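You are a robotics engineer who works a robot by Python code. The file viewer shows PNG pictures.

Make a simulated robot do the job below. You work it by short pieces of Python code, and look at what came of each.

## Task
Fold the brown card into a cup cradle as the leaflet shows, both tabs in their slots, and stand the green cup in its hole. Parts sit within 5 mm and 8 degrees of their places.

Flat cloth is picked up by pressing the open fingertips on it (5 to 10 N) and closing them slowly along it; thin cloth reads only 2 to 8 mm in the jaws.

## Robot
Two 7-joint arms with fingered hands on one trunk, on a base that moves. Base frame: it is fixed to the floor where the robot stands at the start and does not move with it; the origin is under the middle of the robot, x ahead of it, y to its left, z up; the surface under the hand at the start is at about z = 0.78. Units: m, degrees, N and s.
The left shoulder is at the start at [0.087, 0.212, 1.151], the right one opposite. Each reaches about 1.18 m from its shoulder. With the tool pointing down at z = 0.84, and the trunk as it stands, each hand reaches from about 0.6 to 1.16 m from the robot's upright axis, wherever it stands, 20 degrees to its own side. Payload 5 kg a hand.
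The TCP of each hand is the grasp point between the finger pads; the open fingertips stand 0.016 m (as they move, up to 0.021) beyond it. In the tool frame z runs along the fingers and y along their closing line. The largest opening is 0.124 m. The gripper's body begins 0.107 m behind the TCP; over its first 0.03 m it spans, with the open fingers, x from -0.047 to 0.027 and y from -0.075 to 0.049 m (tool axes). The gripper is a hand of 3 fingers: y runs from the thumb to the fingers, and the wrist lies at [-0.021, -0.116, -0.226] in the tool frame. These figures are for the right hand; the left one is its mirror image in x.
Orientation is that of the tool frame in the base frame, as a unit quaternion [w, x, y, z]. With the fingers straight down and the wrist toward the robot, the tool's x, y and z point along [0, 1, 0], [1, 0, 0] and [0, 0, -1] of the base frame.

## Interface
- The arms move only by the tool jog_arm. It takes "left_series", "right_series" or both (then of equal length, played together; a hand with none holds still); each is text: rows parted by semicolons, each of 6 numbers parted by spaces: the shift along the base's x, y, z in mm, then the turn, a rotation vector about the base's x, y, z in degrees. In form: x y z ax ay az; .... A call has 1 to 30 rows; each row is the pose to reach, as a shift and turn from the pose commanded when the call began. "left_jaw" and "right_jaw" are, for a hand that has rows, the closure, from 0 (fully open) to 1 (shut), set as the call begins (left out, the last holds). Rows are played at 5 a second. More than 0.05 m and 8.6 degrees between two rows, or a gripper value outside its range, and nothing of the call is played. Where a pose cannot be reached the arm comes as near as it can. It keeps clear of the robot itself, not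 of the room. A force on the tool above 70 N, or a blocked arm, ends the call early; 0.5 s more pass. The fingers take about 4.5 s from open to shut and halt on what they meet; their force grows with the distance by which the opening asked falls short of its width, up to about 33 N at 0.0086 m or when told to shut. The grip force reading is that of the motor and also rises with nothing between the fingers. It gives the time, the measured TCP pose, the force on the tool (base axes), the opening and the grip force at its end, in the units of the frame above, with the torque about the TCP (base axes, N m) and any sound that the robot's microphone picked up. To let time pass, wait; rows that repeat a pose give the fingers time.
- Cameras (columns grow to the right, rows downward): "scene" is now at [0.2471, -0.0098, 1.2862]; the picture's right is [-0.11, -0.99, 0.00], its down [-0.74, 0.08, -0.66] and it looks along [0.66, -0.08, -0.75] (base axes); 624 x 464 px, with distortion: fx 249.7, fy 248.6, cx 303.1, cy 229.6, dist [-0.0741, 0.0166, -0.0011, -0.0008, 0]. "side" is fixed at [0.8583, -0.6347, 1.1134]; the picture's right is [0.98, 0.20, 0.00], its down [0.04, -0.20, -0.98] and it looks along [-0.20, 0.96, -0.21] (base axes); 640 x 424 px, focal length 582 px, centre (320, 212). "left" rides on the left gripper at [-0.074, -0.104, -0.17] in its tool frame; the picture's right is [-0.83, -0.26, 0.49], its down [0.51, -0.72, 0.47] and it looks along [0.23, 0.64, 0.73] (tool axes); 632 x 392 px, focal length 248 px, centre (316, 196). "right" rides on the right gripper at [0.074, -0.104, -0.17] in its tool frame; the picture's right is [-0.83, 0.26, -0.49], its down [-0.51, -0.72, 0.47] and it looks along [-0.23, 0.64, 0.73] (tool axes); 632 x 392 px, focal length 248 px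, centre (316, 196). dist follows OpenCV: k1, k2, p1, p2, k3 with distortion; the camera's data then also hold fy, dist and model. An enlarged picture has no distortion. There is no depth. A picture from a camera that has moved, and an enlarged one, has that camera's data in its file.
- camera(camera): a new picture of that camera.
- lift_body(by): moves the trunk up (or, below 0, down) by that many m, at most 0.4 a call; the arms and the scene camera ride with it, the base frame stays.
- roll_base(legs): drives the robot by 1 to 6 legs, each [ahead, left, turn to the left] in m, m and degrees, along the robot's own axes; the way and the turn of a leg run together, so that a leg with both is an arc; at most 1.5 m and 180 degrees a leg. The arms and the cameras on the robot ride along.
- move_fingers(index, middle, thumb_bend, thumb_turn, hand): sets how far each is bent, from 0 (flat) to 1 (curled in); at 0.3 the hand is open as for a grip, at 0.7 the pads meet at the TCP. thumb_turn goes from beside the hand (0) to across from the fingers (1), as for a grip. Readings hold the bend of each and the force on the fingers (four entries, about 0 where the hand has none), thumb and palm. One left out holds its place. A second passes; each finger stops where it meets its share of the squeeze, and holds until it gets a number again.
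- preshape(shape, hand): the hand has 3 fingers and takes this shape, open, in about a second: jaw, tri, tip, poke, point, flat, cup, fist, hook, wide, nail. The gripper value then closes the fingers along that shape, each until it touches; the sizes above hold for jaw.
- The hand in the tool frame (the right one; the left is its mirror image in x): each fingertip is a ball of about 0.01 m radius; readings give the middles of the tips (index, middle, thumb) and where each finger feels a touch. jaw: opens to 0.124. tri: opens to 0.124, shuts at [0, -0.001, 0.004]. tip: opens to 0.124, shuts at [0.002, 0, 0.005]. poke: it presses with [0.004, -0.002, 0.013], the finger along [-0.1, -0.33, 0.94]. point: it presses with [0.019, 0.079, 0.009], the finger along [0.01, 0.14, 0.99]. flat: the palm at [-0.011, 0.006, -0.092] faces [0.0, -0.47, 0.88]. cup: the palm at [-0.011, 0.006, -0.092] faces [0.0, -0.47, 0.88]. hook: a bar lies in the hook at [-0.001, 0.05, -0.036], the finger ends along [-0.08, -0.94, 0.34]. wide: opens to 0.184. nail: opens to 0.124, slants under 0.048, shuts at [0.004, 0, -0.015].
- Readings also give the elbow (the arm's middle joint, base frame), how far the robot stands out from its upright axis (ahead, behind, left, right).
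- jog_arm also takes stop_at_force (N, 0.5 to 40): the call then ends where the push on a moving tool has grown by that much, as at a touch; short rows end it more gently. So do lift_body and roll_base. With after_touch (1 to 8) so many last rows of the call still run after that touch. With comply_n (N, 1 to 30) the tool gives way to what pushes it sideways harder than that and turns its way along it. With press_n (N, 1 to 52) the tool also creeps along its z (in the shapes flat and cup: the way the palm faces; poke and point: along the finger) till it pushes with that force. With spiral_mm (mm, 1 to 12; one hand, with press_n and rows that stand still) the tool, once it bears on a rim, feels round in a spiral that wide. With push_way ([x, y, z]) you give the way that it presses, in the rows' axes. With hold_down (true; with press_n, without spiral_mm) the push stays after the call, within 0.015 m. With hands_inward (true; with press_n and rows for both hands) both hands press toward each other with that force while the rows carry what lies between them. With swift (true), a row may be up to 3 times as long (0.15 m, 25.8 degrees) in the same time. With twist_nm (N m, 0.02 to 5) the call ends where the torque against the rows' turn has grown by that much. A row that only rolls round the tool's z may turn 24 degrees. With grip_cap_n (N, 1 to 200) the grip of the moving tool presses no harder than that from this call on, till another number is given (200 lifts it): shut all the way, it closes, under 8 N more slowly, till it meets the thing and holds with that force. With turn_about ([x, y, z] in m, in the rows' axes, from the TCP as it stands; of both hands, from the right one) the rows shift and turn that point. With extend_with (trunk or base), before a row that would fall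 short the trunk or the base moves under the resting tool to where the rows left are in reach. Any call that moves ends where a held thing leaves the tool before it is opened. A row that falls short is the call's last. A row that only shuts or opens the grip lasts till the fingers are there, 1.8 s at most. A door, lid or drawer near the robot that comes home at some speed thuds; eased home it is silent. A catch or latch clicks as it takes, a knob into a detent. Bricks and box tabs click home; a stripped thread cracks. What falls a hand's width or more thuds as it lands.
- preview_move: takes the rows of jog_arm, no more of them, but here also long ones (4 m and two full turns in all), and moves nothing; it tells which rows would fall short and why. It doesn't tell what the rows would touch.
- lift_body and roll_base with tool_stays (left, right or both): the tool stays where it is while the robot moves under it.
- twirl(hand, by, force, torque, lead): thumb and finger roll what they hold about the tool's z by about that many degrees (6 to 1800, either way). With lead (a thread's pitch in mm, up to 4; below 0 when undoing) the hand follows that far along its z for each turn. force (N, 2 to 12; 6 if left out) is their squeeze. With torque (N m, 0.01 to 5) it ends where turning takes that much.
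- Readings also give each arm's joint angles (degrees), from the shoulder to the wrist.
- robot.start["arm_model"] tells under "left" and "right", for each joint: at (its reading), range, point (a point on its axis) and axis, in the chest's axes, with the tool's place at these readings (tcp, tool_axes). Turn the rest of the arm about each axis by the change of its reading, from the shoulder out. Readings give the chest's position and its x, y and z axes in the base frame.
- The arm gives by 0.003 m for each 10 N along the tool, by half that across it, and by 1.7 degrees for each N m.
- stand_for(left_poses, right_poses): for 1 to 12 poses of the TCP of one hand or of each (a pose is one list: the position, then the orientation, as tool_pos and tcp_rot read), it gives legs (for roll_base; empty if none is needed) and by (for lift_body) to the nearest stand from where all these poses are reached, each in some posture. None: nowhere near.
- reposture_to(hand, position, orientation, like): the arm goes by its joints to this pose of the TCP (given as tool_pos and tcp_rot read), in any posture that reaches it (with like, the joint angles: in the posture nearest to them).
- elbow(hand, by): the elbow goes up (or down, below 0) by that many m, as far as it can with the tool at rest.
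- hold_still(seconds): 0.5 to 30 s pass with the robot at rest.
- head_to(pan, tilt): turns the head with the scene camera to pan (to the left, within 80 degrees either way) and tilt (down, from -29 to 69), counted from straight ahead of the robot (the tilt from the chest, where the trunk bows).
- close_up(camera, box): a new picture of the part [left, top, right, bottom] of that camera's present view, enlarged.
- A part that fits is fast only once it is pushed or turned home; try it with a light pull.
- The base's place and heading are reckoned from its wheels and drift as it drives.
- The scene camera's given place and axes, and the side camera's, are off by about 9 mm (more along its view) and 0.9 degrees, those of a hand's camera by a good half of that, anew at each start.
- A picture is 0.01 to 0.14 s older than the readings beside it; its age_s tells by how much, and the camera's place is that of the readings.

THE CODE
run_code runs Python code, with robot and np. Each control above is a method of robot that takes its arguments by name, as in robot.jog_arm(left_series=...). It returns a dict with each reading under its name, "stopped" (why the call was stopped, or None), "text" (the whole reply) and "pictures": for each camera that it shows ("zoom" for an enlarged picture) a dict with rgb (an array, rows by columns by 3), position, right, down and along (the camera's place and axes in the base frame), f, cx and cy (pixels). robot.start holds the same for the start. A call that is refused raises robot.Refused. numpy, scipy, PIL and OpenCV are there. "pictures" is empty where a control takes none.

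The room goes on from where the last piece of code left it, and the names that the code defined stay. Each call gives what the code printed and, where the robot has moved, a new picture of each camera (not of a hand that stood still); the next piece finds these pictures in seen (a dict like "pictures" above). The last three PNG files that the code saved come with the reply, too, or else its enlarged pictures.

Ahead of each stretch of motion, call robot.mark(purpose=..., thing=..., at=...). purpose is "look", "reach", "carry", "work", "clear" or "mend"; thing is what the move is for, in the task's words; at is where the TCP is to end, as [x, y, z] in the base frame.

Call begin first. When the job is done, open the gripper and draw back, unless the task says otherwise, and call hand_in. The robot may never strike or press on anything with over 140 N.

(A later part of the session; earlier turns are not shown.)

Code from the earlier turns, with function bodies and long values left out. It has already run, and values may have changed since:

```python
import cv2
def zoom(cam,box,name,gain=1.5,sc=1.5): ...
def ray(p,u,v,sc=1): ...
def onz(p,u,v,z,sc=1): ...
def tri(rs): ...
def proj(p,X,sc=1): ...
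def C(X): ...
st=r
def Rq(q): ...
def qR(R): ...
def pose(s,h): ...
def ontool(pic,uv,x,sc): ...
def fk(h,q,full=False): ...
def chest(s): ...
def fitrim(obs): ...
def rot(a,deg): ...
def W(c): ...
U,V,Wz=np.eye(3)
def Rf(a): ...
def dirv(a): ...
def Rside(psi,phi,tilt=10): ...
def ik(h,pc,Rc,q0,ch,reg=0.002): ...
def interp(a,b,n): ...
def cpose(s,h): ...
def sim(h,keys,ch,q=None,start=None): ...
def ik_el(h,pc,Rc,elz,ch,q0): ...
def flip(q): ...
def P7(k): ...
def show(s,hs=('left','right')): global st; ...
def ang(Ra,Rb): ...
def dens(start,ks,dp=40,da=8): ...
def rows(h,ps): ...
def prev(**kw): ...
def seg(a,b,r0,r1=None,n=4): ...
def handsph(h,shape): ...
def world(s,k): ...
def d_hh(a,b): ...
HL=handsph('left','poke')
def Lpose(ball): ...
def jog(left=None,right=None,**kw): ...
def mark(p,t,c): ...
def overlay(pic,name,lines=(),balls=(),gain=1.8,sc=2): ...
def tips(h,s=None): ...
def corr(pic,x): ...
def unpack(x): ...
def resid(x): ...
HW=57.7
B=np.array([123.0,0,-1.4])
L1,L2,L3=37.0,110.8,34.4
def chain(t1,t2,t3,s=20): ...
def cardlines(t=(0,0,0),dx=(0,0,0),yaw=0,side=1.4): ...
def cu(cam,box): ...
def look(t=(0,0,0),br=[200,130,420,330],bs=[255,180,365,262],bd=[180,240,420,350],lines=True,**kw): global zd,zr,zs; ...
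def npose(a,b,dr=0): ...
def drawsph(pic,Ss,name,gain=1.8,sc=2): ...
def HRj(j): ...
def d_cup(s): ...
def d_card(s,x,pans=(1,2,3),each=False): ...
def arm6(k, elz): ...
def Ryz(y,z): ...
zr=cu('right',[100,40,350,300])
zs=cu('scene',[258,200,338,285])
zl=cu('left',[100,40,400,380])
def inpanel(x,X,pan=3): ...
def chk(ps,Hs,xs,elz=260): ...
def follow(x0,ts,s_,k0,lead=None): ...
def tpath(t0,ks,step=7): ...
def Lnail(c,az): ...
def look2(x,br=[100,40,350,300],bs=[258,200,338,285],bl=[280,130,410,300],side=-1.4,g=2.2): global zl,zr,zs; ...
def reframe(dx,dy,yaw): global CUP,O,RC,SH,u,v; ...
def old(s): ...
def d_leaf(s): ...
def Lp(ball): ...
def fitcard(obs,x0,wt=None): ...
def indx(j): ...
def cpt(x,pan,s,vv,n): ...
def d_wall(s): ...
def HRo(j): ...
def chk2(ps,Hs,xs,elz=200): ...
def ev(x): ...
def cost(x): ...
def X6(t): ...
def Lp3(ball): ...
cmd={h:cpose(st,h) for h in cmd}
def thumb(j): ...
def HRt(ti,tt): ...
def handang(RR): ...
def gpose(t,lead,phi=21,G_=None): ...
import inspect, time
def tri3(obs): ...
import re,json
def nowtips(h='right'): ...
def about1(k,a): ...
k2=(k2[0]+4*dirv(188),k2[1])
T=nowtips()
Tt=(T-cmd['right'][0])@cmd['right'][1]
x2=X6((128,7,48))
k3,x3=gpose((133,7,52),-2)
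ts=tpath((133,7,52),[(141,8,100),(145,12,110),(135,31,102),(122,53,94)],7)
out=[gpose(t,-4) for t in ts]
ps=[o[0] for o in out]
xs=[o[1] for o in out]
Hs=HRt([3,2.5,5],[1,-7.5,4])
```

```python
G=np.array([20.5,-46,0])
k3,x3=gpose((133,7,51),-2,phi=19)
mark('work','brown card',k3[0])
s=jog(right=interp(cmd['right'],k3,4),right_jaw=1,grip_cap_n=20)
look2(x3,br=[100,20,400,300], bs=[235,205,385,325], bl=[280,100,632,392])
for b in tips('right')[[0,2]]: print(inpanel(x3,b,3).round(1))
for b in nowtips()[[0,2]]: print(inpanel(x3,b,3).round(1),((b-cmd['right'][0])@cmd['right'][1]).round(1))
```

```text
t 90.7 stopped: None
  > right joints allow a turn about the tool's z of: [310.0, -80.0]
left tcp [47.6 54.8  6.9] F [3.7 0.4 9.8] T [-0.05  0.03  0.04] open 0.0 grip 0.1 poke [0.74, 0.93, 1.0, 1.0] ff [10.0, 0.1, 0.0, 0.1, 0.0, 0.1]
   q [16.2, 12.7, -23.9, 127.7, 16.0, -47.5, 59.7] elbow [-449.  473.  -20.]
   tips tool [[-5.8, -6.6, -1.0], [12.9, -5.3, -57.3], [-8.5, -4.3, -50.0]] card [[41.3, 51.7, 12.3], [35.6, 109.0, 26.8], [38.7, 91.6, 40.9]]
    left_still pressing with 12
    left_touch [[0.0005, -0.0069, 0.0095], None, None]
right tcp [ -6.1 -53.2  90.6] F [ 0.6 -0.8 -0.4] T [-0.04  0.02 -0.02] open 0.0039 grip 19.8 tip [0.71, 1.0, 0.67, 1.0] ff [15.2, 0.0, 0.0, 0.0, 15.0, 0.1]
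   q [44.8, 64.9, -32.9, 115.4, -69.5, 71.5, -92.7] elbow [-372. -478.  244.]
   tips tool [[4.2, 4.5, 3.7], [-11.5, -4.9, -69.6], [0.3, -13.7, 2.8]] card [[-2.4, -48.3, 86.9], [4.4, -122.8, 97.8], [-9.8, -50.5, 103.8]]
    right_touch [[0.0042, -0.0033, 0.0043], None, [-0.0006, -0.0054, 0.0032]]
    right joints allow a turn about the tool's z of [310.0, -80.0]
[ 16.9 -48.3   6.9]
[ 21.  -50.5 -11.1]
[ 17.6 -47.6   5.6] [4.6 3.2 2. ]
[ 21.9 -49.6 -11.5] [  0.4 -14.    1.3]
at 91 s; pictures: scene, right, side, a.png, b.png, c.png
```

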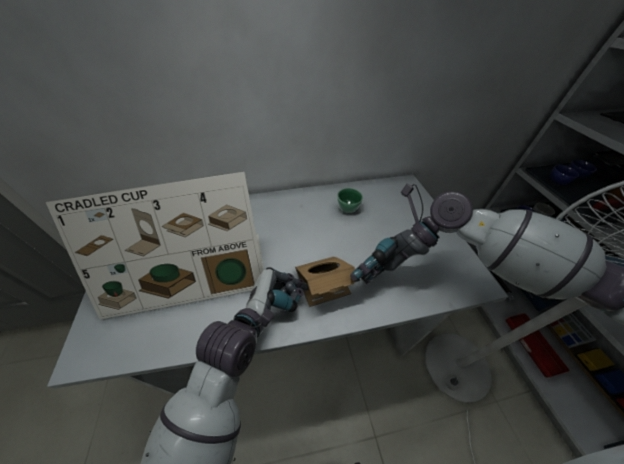

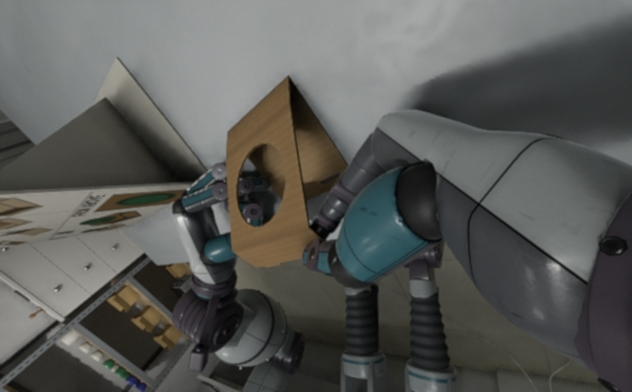

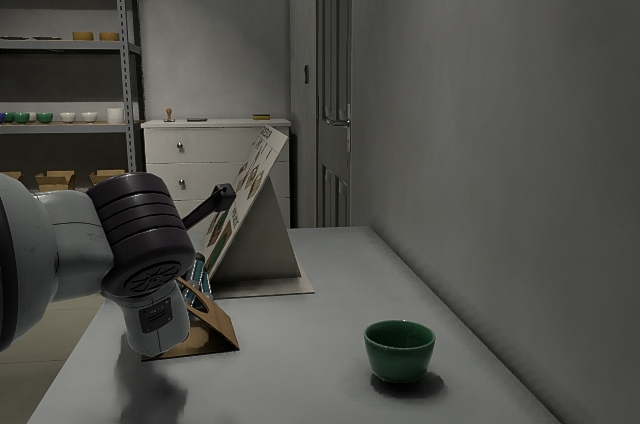

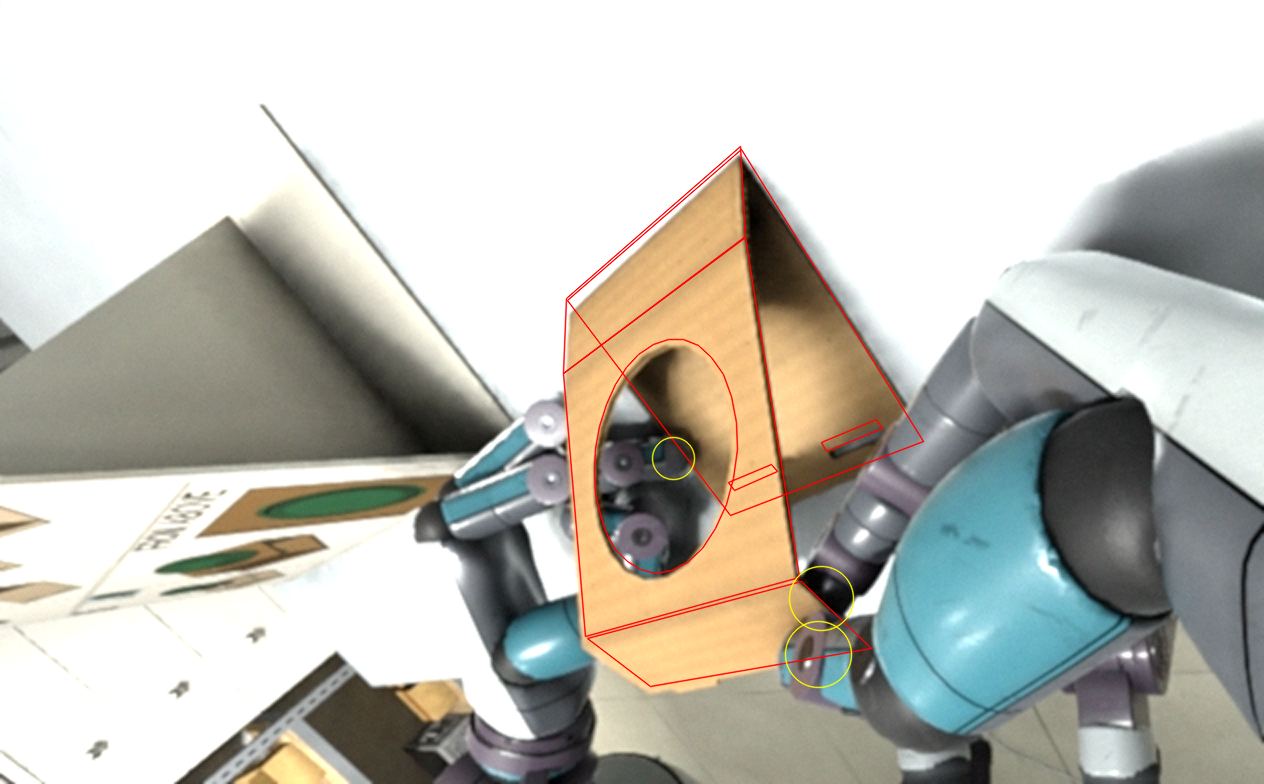

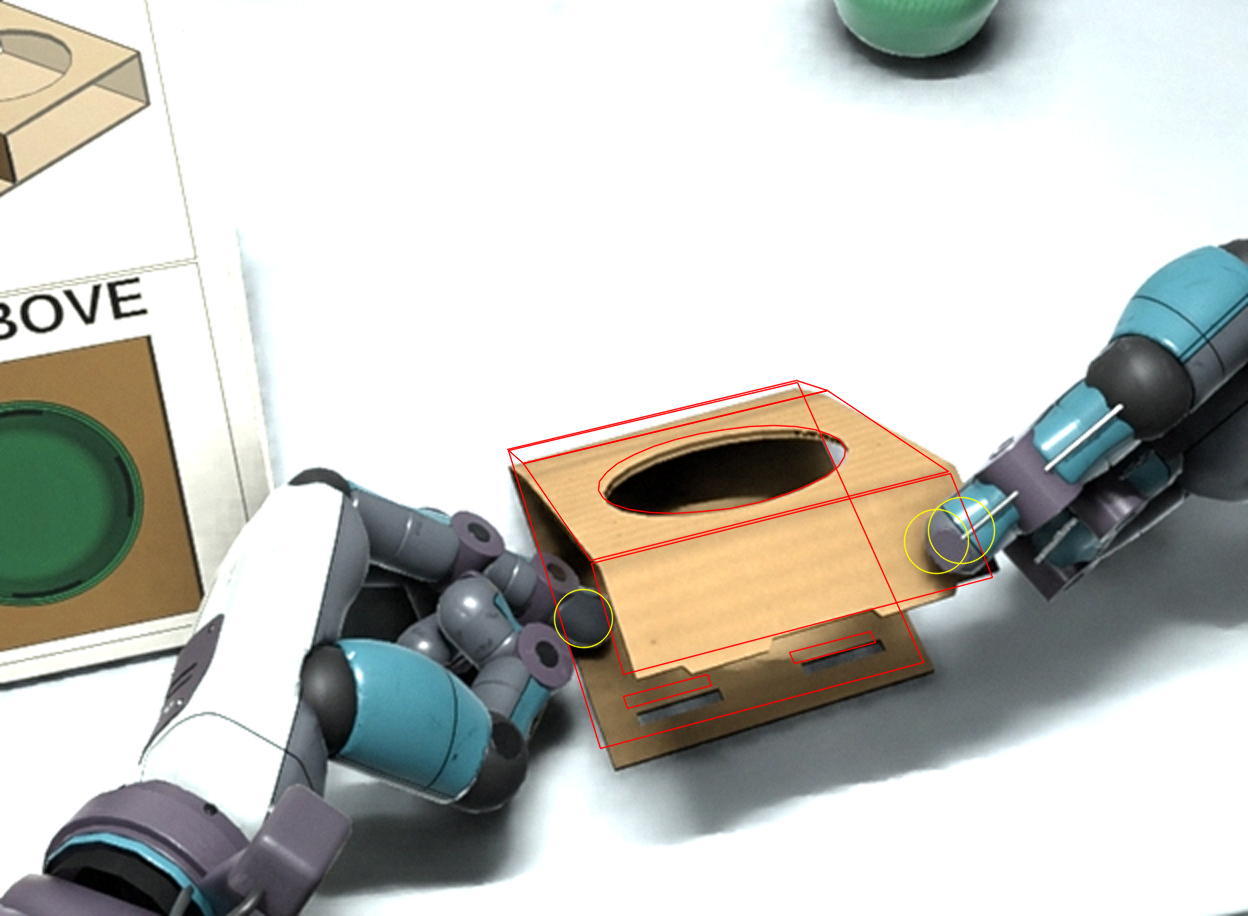

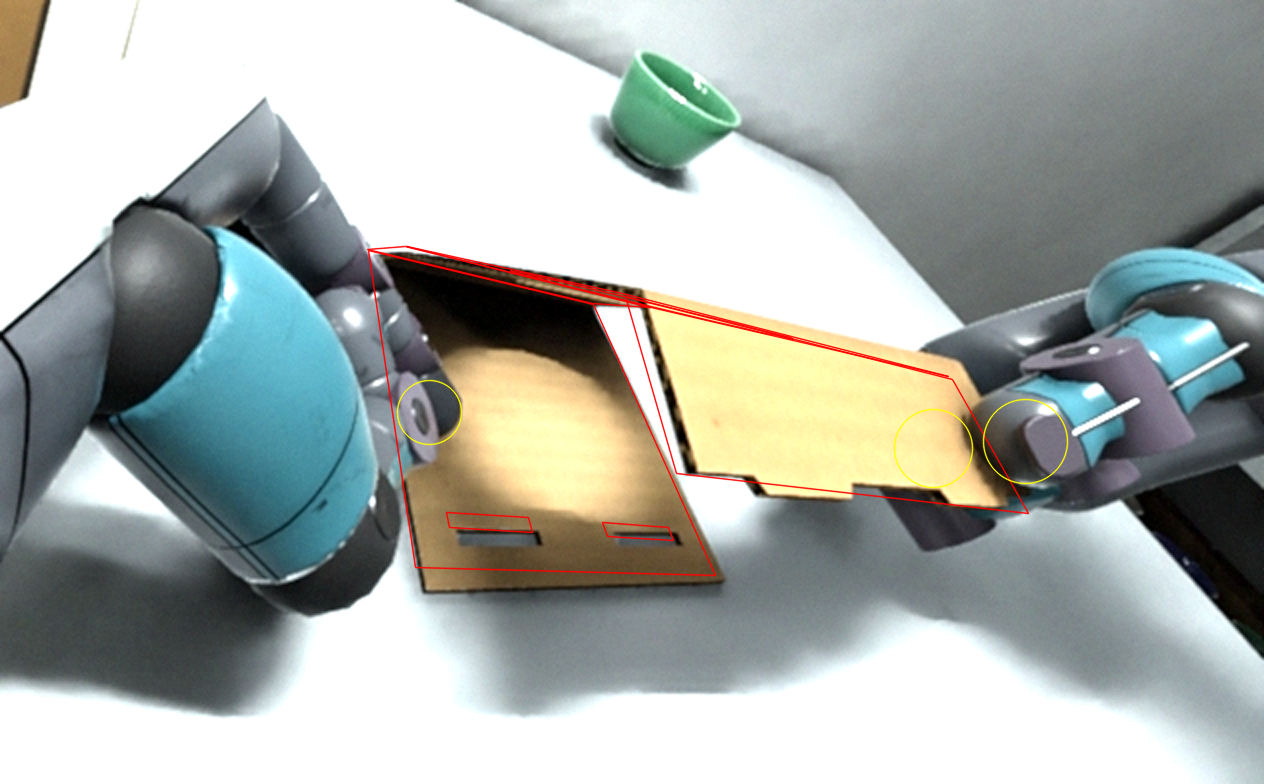

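```python
cpt0=cpt
def cpt(x,pan,s,vv,n):
    if len(x)<8: return cpt0(x,pan,s,vv,n)
    X=cpt0(np.r_[0,0,0,x[3:7]],pan,s,vv,n);pv=np.array([0,HW,-3.])
    X=pv+cv2.Rodrigues(np.radians([-x[7],0,0]))[0]@(X-pv)
    return cv2.Rodrigues(np.radians([0,0,x[2]]))[0]@X+[x[0],x[1],0]
obs=[(zl,(424,591),(0,0,HW,1.4)),(zl,(723,580),(0,0,-HW,1.4)),(zl,(643,291),(3,0,HW,-1.4)),(zl,(696,471),(3,L3,HW,-1.4)),(zl,(957,357),(3,0,-HW,-1.4)),
(zs,(616,767),(0,0,HW,1.4)),(zs,(934,670),(0,0,-HW,1.4)),(zs,(636,677),(3,L3,HW,-1.4)),(zs,(955,467),(3,0,-HW,-1.4)),(zs,(598,563),(3,0,HW,-1.4)),(zs,(510,467),(1,0,HW,-1.4)),
(zr,(740,158),(1,0,-HW,-1.4)),(zr,(571,314),(1,0,HW,-1.4)),(zr,(580,643),(3,0,HW,-1.4)),(zr,(650,692),(3,L3,HW,-1.4)),(zr,(800,583),(3,0,-HW,-1.4))]
xf=fitcard(obs,np.r_[x3,0.1,1])
print('left now',nowtips('left').round(1)); print('cmd left',cmd['left'][0].round(1))
pl,Rl=cpose(st,'left');print(Rl.round(2));print('F tool',(Rl.T@[3.7,.4,9.8]).round(1),(Rl.T@[0,0,12]).round(1))
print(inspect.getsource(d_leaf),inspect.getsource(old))
for b in tips('right')[[0,2]]: print(inpanel(xf,b,3).round(1))
z=cu('scene',[270,255,320,300]);overlay(z,'b.png',[],[tips('left')[0]],2.5)
z=cu('left',[340,190,440,290]);overlay(z,'c.png',[],[tips('left')[0]],3.5)
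```

```text
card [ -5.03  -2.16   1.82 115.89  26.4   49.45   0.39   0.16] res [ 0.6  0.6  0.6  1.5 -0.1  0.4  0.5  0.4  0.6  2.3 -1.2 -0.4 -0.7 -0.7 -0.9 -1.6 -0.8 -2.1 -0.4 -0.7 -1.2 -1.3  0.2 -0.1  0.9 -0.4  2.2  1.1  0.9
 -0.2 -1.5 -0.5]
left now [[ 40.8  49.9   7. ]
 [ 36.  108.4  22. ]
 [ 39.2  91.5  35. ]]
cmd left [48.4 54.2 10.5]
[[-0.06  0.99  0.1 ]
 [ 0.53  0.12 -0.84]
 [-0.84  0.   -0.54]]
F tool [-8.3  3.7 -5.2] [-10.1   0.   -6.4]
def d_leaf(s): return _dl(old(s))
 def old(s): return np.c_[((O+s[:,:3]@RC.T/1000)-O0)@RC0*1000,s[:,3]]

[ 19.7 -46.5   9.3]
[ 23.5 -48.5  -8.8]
at 91 s; pictures: scene, side, b.png, c.png
```

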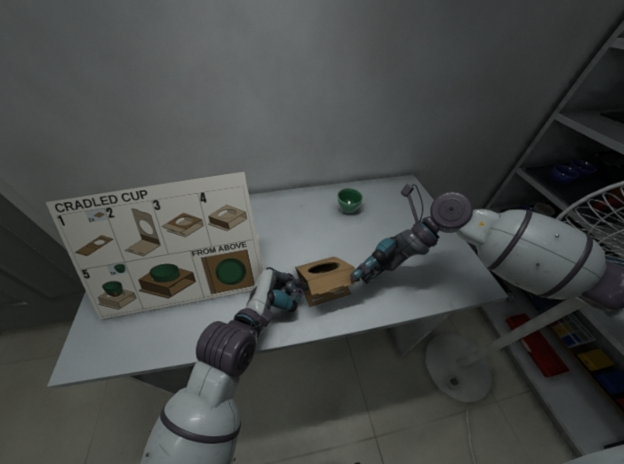

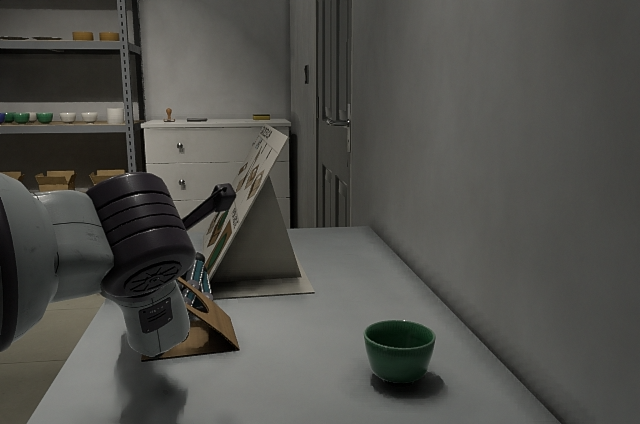

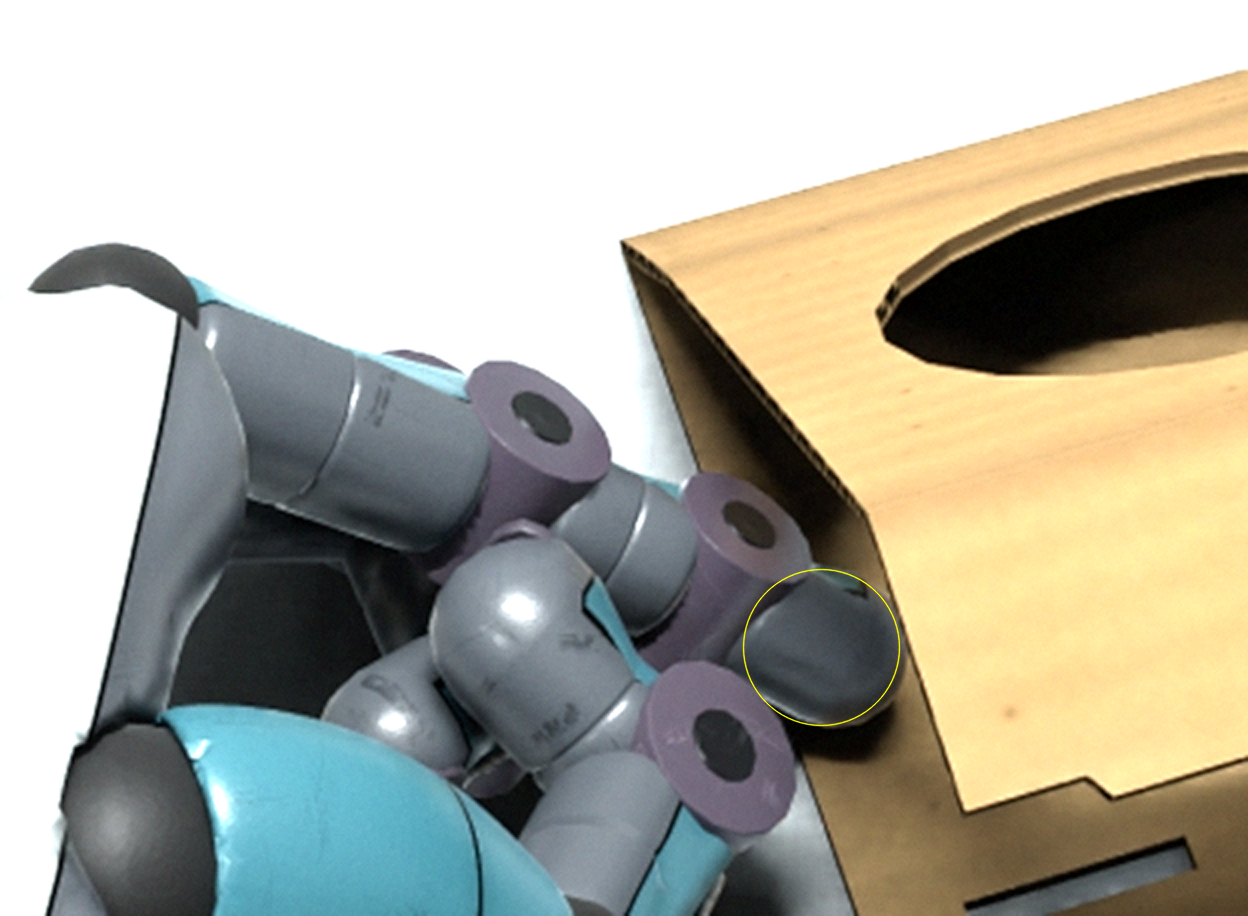

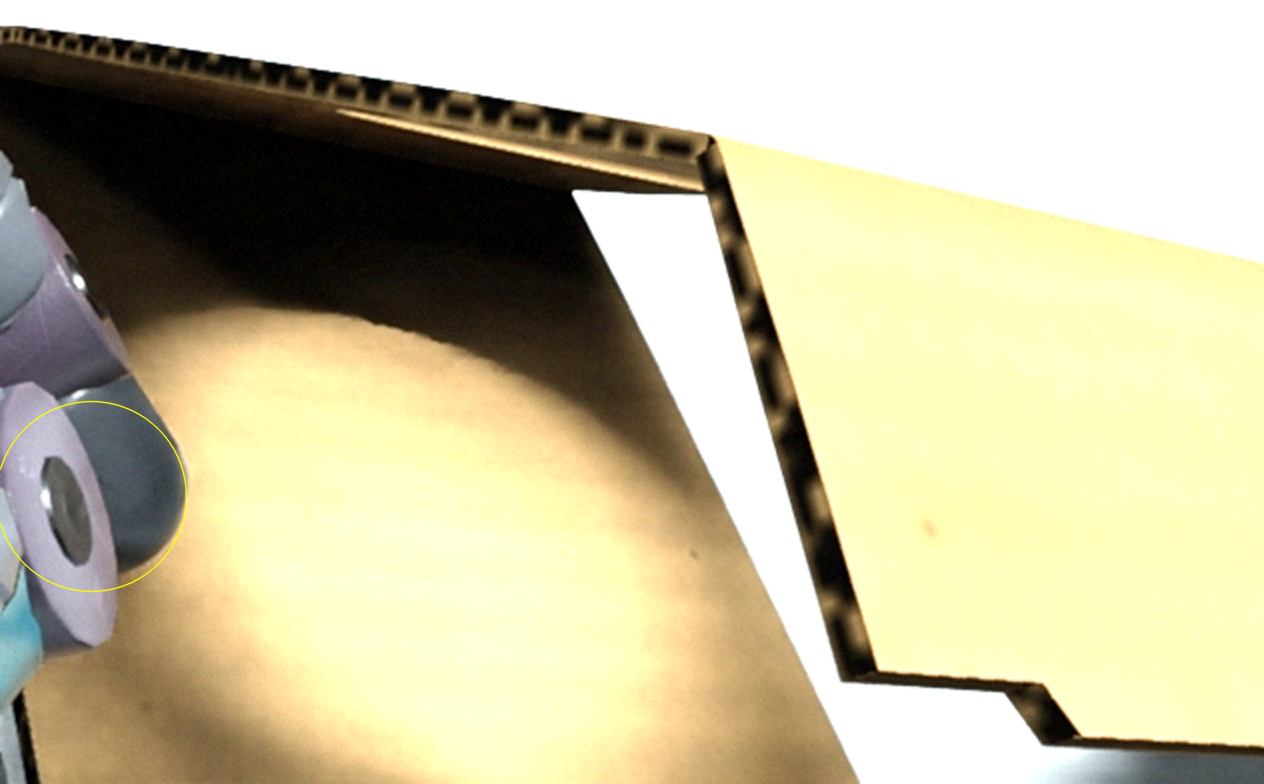

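```python
zb=cu('scene',[270,255,320,300]);zc=cu('left',[340,190,440,290])
ip=tri3([(zb,(724,742)),(zc,(64,488)),(zr,(642,537))]);print('IP disc',ip.round(1),'tool',(Rl.T@(ip-pl)).round(1))
dp=tri3([(zb,(748,523)),(zr,(624,462))]);print('DIP disc',dp.round(1),'tool',(Rl.T@(dp-pl)).round(1))
pp=tri3([(zb,(541,417)),(zr,(549,477))]);print('PIP disc',pp.round(1),'tool',(Rl.T@(pp-pl)).round(1))
xf=fitcard(obs+[(zb,(670,279),(2,0,HW,-1.4)),(zb,(622,240),(1,0,HW,-1.4)),(zb,(868,511),(3,0,HW,-1.4)),(zb,(965,811),(3,L3,HW,-1.4))],np.r_[x3,0.1,1],[.02,.02,.02,.02,1,.02,.3,.3])
ball=tips('left')[0];b0=np.array([-4.3,1.1,4.1])
for a,yw in((0,0),(12,0),(12,-5),(12,-10)):
    Rn=cv2.Rodrigues(Wz*np.radians(yw))[0]@cv2.Rodrigues(-V*np.radians(a))[0]@Rl
    kL=(ball+[-2,-1.5,-.8]-Rn@b0,Rn);S_=world(HL,kL)
    print(a,yw,kL[0].round(1),'leaf %.0f'%d_leaf(S_),'table %.0f'%((S_[:,2]-S_[:,3]).min()+3),'IP disc',(kL[0]+Rn@Rl.T@(ip-pl)).round(1))
```

```text
res [array([-11., -15.]), array([ 6., 22.]), array([1., 0.])]
IP disc [20.6 71.3 38.7] tool [-16.3 -24.7 -33.7]
res [array([-5., -6.]), array([2., 1.])]
DIP disc [52.6 58.9 29.2] tool [-17.    5.5 -14.8]
res [array([ -9., -13.]), array([5., 1.])]
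PIP disc [65.  82.5 47.2] tool [-20.4  20.7 -43. ]
card [ -4.47  -2.07   1.96 131.21   6.42  57.05  -0.     0.07] res [ 0.5  0.2  0.1  0.8  1.3  0.6  0.9  1.5  2.5  2.5 -1.4 -0.8 -1.  -1.2 -0.5 -0.6 -0.1 -1.8  0.  -0.2 -1.6 -1.1  0.  -0.5  1.  -0.6  2.3  3.   1.8
  0.3 -1.3  1.  -1.3 -2.  -1.1 -1.  -0.7 -1.6 -0.7 -1.3]
0 0 [37.5 55.8 10.1] leaf 12 table 5 IP disc [10.5 72.3 41.9]
12 0 [37.9 55.8  9.7] leaf 20 table 6 IP disc [ 4.9 72.3 35.2]
12 -5 [38.4 55.9  9.7] leaf 16 table 6 IP disc [ 6.9 75.2 35.2]
12 -10 [38.9 56.   9.7] leaf 9 table 6 IP disc [ 9.2 78.  35.2]
at 91 s; pictures: 240_zoom.png, 241_zoom.png
```

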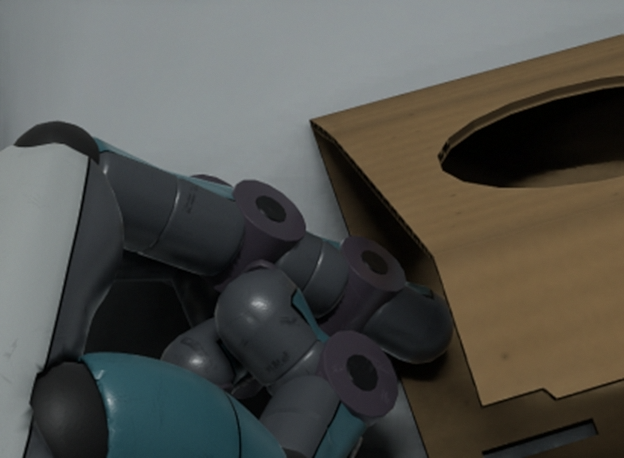

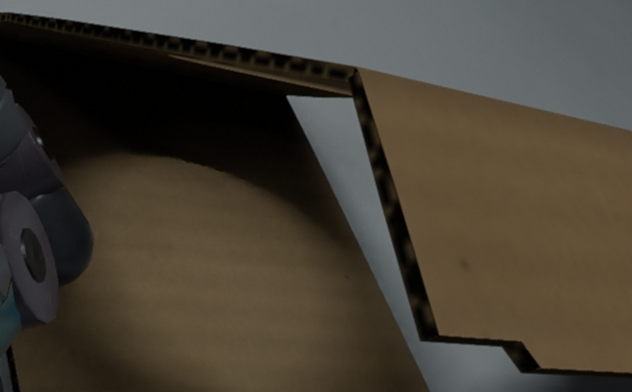

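```python
cmd['left']=(pl,Rl)
Rn=cv2.Rodrigues(-V*np.radians(12))[0]@Rl
kL=(ball+[-1.5,-2.5,-1.5]-Rn@b0,Rn)
ps=interp(cmd['left'],kL,4)
prev(left=ps)
mark('mend','brown card',kL[0])
s=jog(left=ps,press_n=10,push_way=[0,0,-1],hold_down=True)
look2(xf[:6],br=[100,20,400,300], bs=[235,205,385,325], bl=[280,100,632,392])
```

```text
every row is in reach
left fingertips at the last pose, as now bent (base frame): [[0.473, 0.097, 0.789], [0.441, 0.146, 0.803], [0.448, 0.131, 0.817]]
t 92.0 stopped: None
  > left joints allow a turn about the tool's z of: [290.0, -20.0]
left tcp [38.3 54.7  7.1] F [ 2.7 -0.1  7.9] T [-0.08  0.05  0.01] open 0.0 grip 0.1 poke [0.74, 0.93, 1.0, 1.0] ff [7.9, 0.0, 0.0, 0.0, 0.1, 0.0]
   q [12.1, 13.8, -25.2, 126.9, 11.6, -33.1, 54.7] elbow [-479.  486.  -12.]
   tips tool [[-7.5, -8.2, -1.4], [12.9, -5.3, -57.3], [-8.5, -4.3, -50.0]] card [[29.2, 50.9, 12.4], [22.4, 108.8, 24.3], [22.6, 91.4, 38.7]]
    left_still pressing with 10
    left_touch [[0.0008, -0.0087, 0.0107], None, None]
    left joints allow a turn about the tool's z of [290.0, -20.0]
right tcp [ -6.7 -53.4  91. ] F [-0.1 -0.3  1. ] T [-0.05  0.    0.01] open 0.0039 grip 20.3 tip [0.71, 1.0, 0.67, 1.0] ff [14.7, 0.0, 0.0, 0.0, 15.6, 0.0]
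   q [44.7, 64.9, -32.8, 115.4, -69.5, 71.5, -92.8] elbow [-372. -478.  244.]
   tips tool [[4.2, 4.5, 3.7], [-13.4, -3.0, -71.2], [0.3, -13.7, 2.8]] card [[-3.0, -48.5, 87.3], [3.0, -125.0, 96.0], [-10.5, -50.7, 104.2]]
    right_touch [[0.0047, -0.0026, 0.0041], None, [0.0, -0.0061, 0.0029]]
at 92 s; pictures: scene, left, side, a.png, b.png, c.png
```

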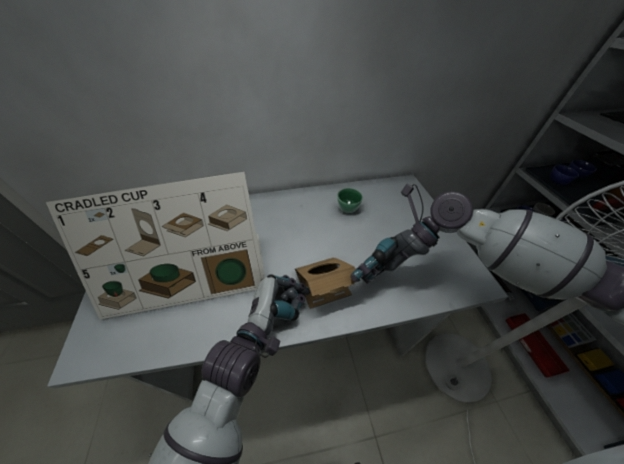

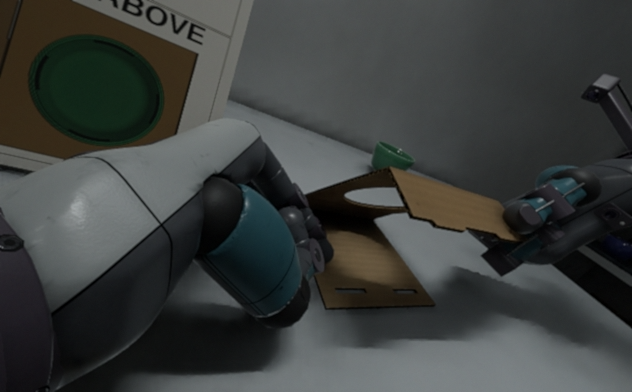

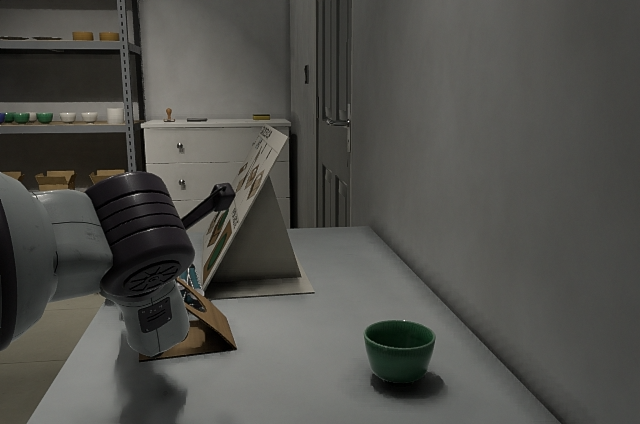

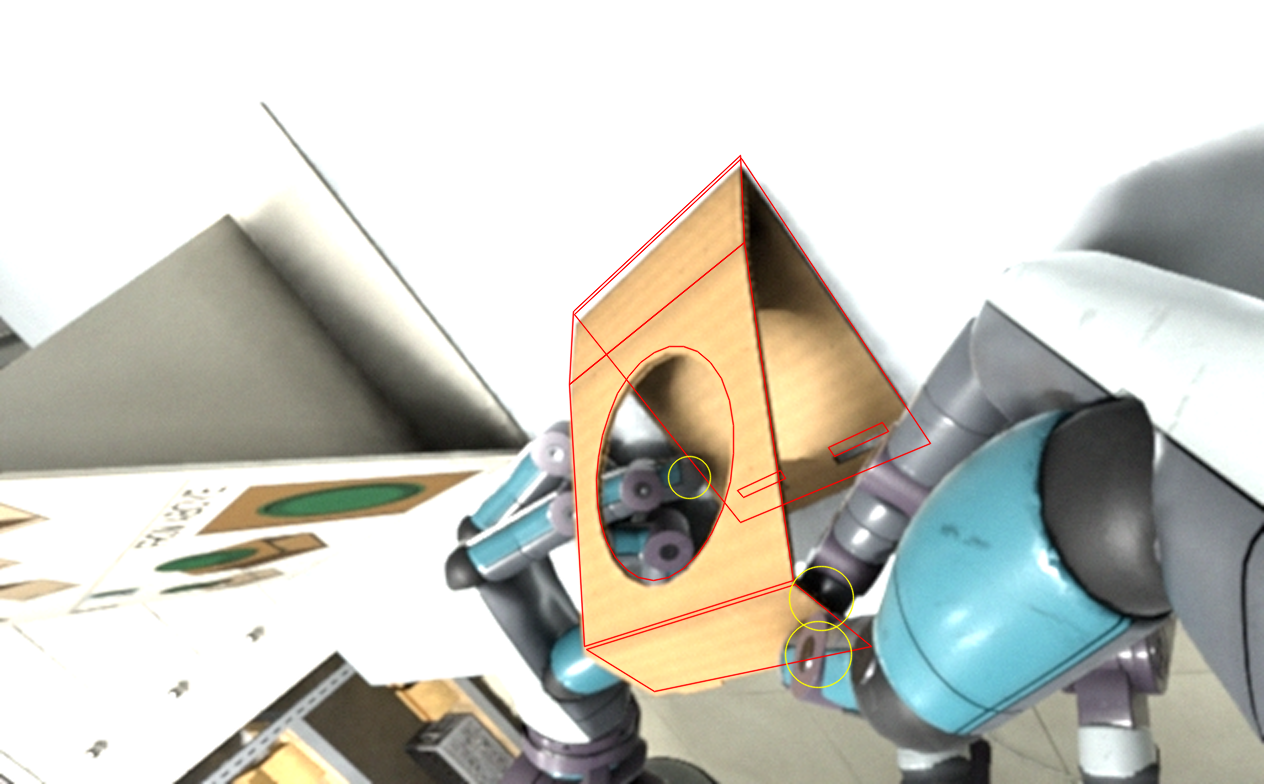

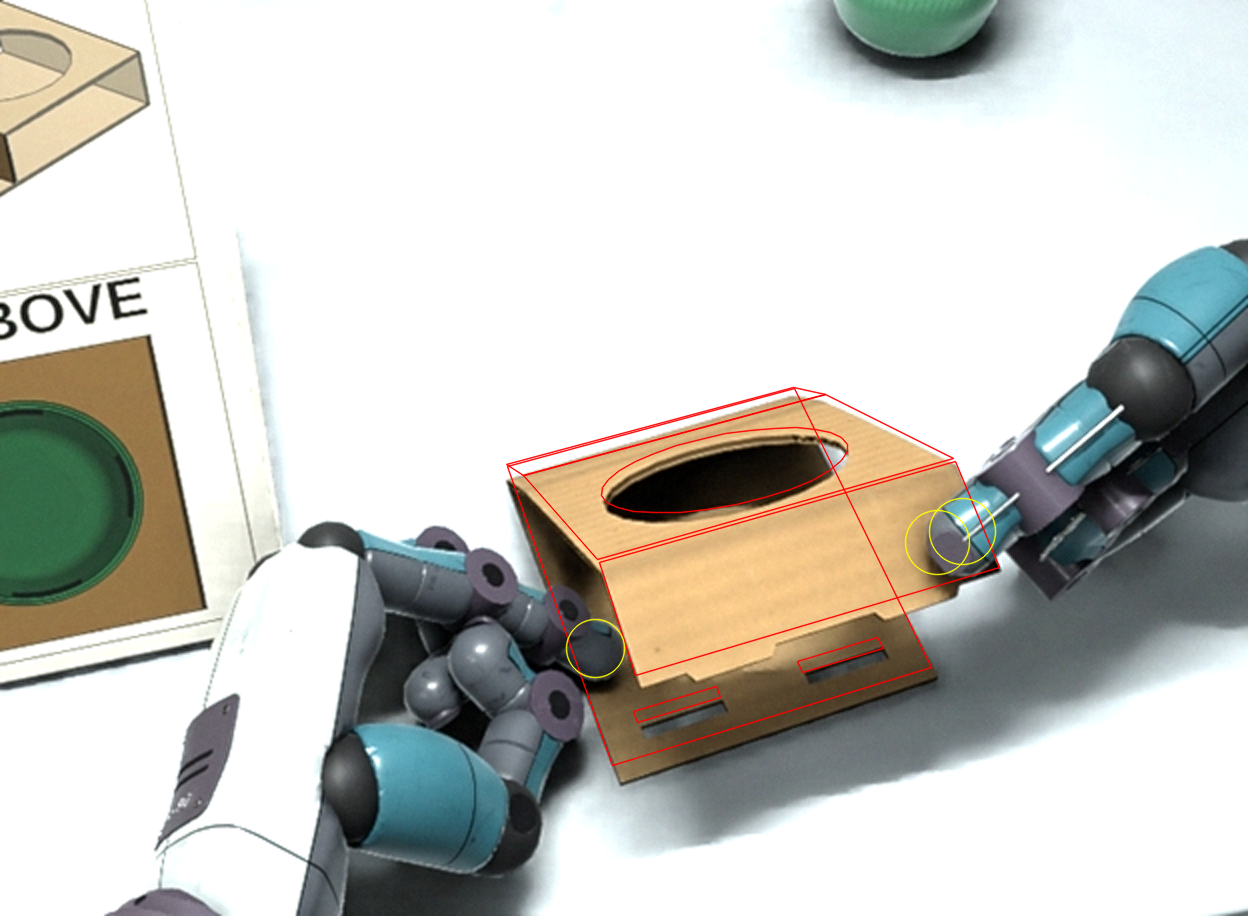

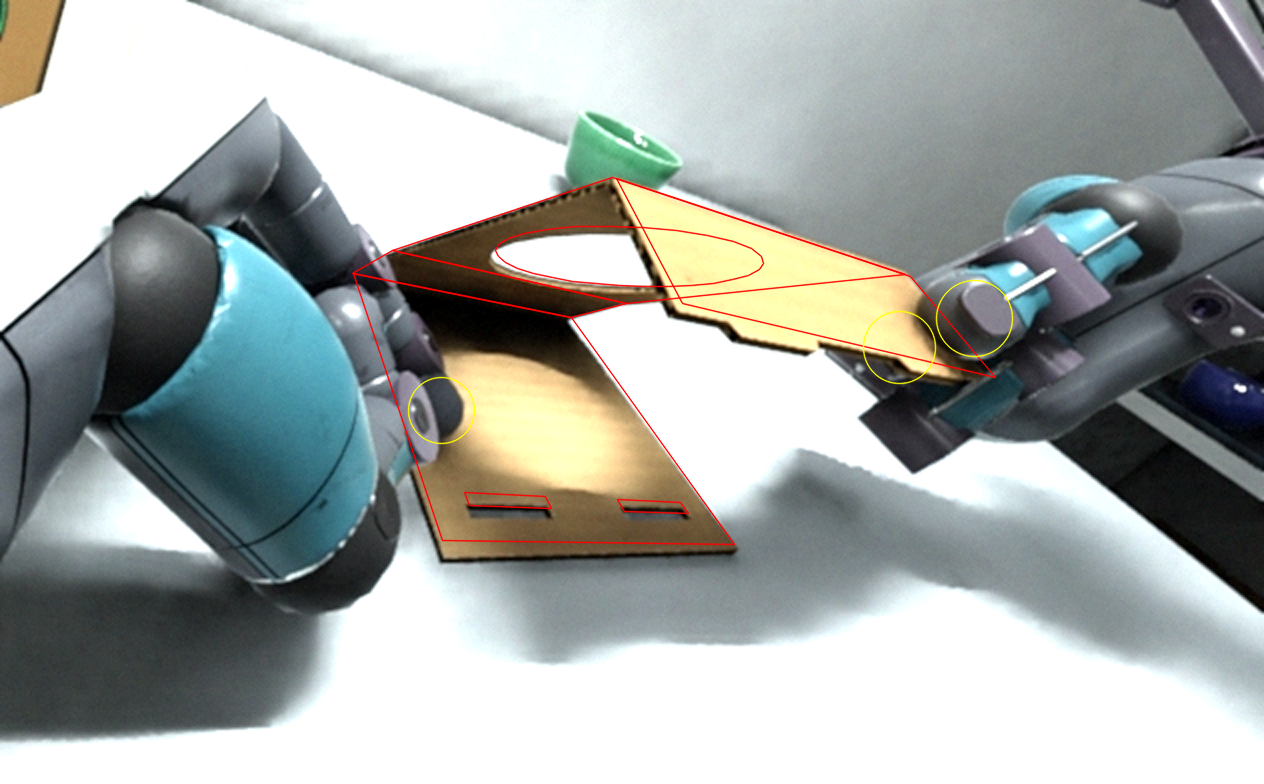

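```python
obs=[(zl,(443,558),(0,0,HW,1.4)),(zl,(737,548),(0,0,-HW,1.4)),(zl,(615,181),(3,0,HW,-1.4)),(zl,(674,306),(3,L3,HW,-1.4)),(zl,(910,276),(3,0,-HW,-1.4)),(zl,(570,319),(1,0,-HW,1.4)),
(zs,(621,782),(0,0,HW,1.4)),(zs,(938,677),(0,0,-HW,1.4)),(zs,(641,686),(3,L3,HW,-1.4)),(zs,(956,464),(3,0,-HW,-1.4)),(zs,(601,570),(3,0,HW,-1.4)),(zs,(507,483),(1,0,HW,-1.4)),(zs,(1000,568),(3,L3,-HW,-1.4)),
(zr,(741,168),(1,0,-HW,-1.4)),(zr,(578,325),(1,0,HW,-1.4)),(zr,(585,650),(3,0,HW,-1.4)),(zr,(655,695),(3,L3,HW,-1.4)),(zr,(795,583),(3,0,-HW,-1.4))]
xf=fitcard(obs,np.r_[-8,-2,3,130,8,58],[.02,.02,.02,.02,1,.02])
reframe(*xf[:3]);xf=X6(xf[3:])
for b in tips('right')[[0,2]]: print(inpanel(xf,b,3).round(1))
print('left ball',tips('left')[0].round(1),'now',nowtips('left').round(1))
dp=tri3([(zs,(568,608)),(zr,(642,489))]);print('DIP disc',dp.round(1))
print(handang(cmd['right'][1]),cmd['right'][0].round(1),'old frame base',old(np.array([[0,0,0,0.],[0,HW,0,0],[0,-HW,0,0]])).round())
pm=np.array([2.3,-4.6,3.2]);print('pinch(cmd)',inpanel(xf,cmd['right'][0]+cmd['right'][1]@pm,3).round(1))
```

```text
card [ -8.08  -1.83   2.99 128.68   8.64  60.8 ] res [ 0.9 -0.5  0.4  0.8  1.9 -0.6  2.5  1.3  1.5 -0.7 -1.   2.8 -1.9 -1.4 -1.7 -1.2 -1.1 -0.8 -0.3 -0.7 -0.4 -0.3 -1.6 -2.7 -0.4  0.2 -0.5 -0.6 -0.4
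 -1.1  1.   2.9  1.4 -0.3 -0.5  2.1]
[ 19.8 -46.9   9.7]
[ 21.7 -48.7  -8.8]
left ball [40.  50.7 12.4] now [[ 39.5  49.8   8. ]
 [ 36.3 108.1  21. ]
 [ 35.5  91.5  35. ]]
res [array([-2., -3.]), array([3., 1.])]
DIP disc [48.9 58.2 30.9]
(np.float64(193.0), np.float64(16.1), np.float64(-0.7)) [ -2.1 -49.1  90.3] old frame base [[ -70.  -70.    0.    0.]
 [ -78.  -13.    0.    0.]
 [ -61. -127.    0.    0.]]
pinch(cmd) [ 21.6 -45.3   0.9]
at 92 s; pictures: scene, side
```

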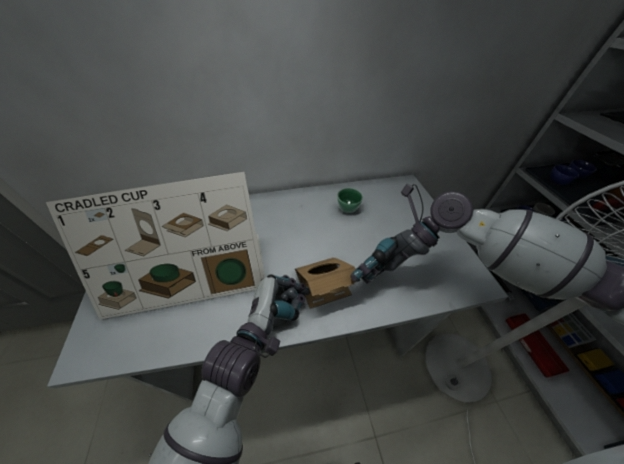

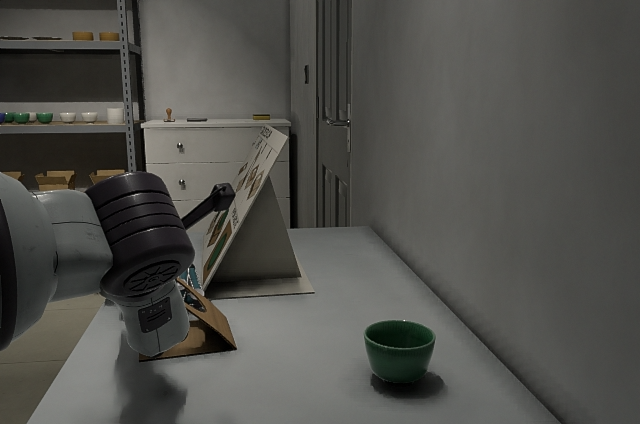

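```python
G=np.array([21.3,-45.5,0.7])
def lever(t1,wall,f=(49,32)):
    Cc=B+L1*dirv(t1);a=np.degrees(np.arctan2(f[1]-Cc[2],f[0]-Cc[0]))%360;return (t1,a-t1,wall-a)
ts=tpath(xf[3:],[(143,8,102),lever(150,265)],7)+[lever(a,w_) for a,w_ in((146,266),(142,267),(138,267),(133,267),(128,267))]
leads=np.interp(range(len(ts)),[-1,7],[5,-4])
out=[gpose(t,l,phi=17) for t,l in zip(ts,leads)];ps=[o[0] for o in out];xs=[o[1] for o in out]
Hs=HRt([4.2,4.5,3.7],[.3,-13.7,2.8])
chk(ps,Hs,xs,250)
print([round(ang(a[1],b[1]),1) for a,b in zip([cmd['right']]+ps,ps)])
S_=world(Hs,ps[-1]);i=np.argsort(S_[:,2]-S_[:,3])[:6];print(np.c_[Hs[i],old(S_[i])].round())
print('bulge old',old(np.array([[*arm6(ps[-1],250)[1],85]])).round(),'wrist',old(S_[12:15]).round())
prev(right=ps)
```

```text
[ -3. -49.  85.] [130.   9.  66.] card [42.6  8.7  0.4] thumb [87.9 -3. ] cup 195 tab 37/139 left 109 L-card 15 q6 68 tip [-18.6  83.6]
[ -4. -49.  80.] [132.   8.  71.] card [39.9  7.4  0.4] thumb [82. -3.] cup 194 tab 33/134 left 107 L-card 13 q6 62 tip [-19.4  76.4]
[ -5. -49.  74.] [134.   8.  76.] card [37.9  5.9  0.3] thumb [76.  -3.1] cup 194 tab 31/128 left 106 L-card 12 q6 56 tip [-19.8  69.3]
[ -5. -49.  69.] [136.   8.  81.] card [36.7  4.4  0.3] thumb [70.1 -3.1] cup 194 tab 29/120 left 104 L-card 10 q6 50 tip [-19.6  62.5]
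[ -6. -49.  65.] [138.   8.  87.] card [36.1  2.7  0.3] thumb [64.3 -3.1] cup 195 tab 29/110 left 102 L-card 9 q6 44 tip [-18.9  56.1]
[ -6. -49.  60.] [139.   8.  92.] card [36.1  1.   0.2] thumb [58.5 -3.2] cup 197 tab 29/100 left 101 L-card 8 q6 38 tip [-17.7  49.9]
[ -5. -49.  56.] [141.   8.  97.] card [36.7 -0.7  0.2] thumb [52.8 -3.2] cup 200 tab 29/88 left 99 L-card 6 q6 33 tip [-16.2  44.2]
[ -5. -49.  52.] [143.   8. 102.] card [37.7 -2.4  0.2] thumb [47.2 -3.2] cup 204 tab 31/75 left 98 L-card 6 q6 28 tip [-14.4  38.8]
[ -8. -49.  42.] [146.   9. 103.] card [33.2 -2.8  0.2] thumb [37.9 -3.2] cup 209 tab 25/60 left 96 L-card 1 q6 26 tip [-16.   27.9]
[-10. -49.  32.] [150.  10. 105.] card [26.7 -3.2  0.2] thumb [29.2 -3.2] cup 214 tab 19/44 left 95 L-card -3 q6 26 tip [-16.7  16.9]
[-10. -49.  28.] [146.  18. 102.] card [23.3 -2.5  0.2] thumb [26.3 -3.2] cup 214 tab 16/40 left 94 L-card -3 q6 26 tip [-16.6  13.2]
[-10. -49.  24.] [142.  25. 100.] card [19.8 -2.   0.2] thumb [23.2 -3.2] cup 214 tab 13/36 left 94 L-card -2 q6 26 tip [-15.9   9.6]
[ -9. -49.  21.] [138.  31.  98.] card [16.5 -1.2  0.2] thumb [20.6 -3.2] cup 213 tab 10/33 left 93 L-card -2 q6 26 tip [-15.4   6.3]
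[ -8. -49.  17.] [133.  40.  94.] card [12.7 -0.3  0.2] thumb [17.2 -3.2] cup 212 tab 6/30 left 92 L-card -1 q6 26 tip [-14.1   2.6]
[ -6. -49.  14.] [128.  47.  92.] card [9.4 0.4 0.2] thumb [13.9 -3.2] cup 210 tab 3/28 left 90 L-card -1 q6 26 tip [-12.2  -0.4]
[np.float64(8.2), np.float64(8.0), np.float64(8.0), np.float64(8.0), np.float64(8.0), np.float64(8.0), np.float64(8.0), np.float64(8.0), np.float64(6.0), np.float64(6.0), np.float64(1.0), np.float64(1.0), np.float64(0.0), np.float64(0.0), np.float64(0.0)]
[[ -14.   41.  -36.   12.  -22. -151.   12.   12.]
 [ -14.   41.  -36.   12.  -22. -151.   12.   12.]
 [ -14.   29.  -36.   12.  -33. -153.   12.   12.]
 [ -13.   18.  -36.   11.  -45. -155.   12.   11.]
 [ -13.    6.  -36.   11.  -56. -156.   13.   11.]
 [ -21. -120. -231.   58. -153. -362.   60.   58.]]
bulge old [[-237. -421.  110.   85.]] wrist [[-113. -292.   41.   38.]
 [-133. -327.   51.   48.]
 [-153. -362.   60.   58.]]
right hand would fall short: row 15 (row 15: joint 7 at its end (1 is at the shoulder); short by 0.004 m and 1.0 degrees; another posture of the arm reaches the last pose; with extend_with the robot looks for a place from which the rows are in reach)
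right fingertips at the last pose, as now bent (base frame): [[0.48, -0.007, 0.8], [0.51, -0.078, 0.805], [0.465, -0.018, 0.796]]
at 92 s; pictures: scene, side
```

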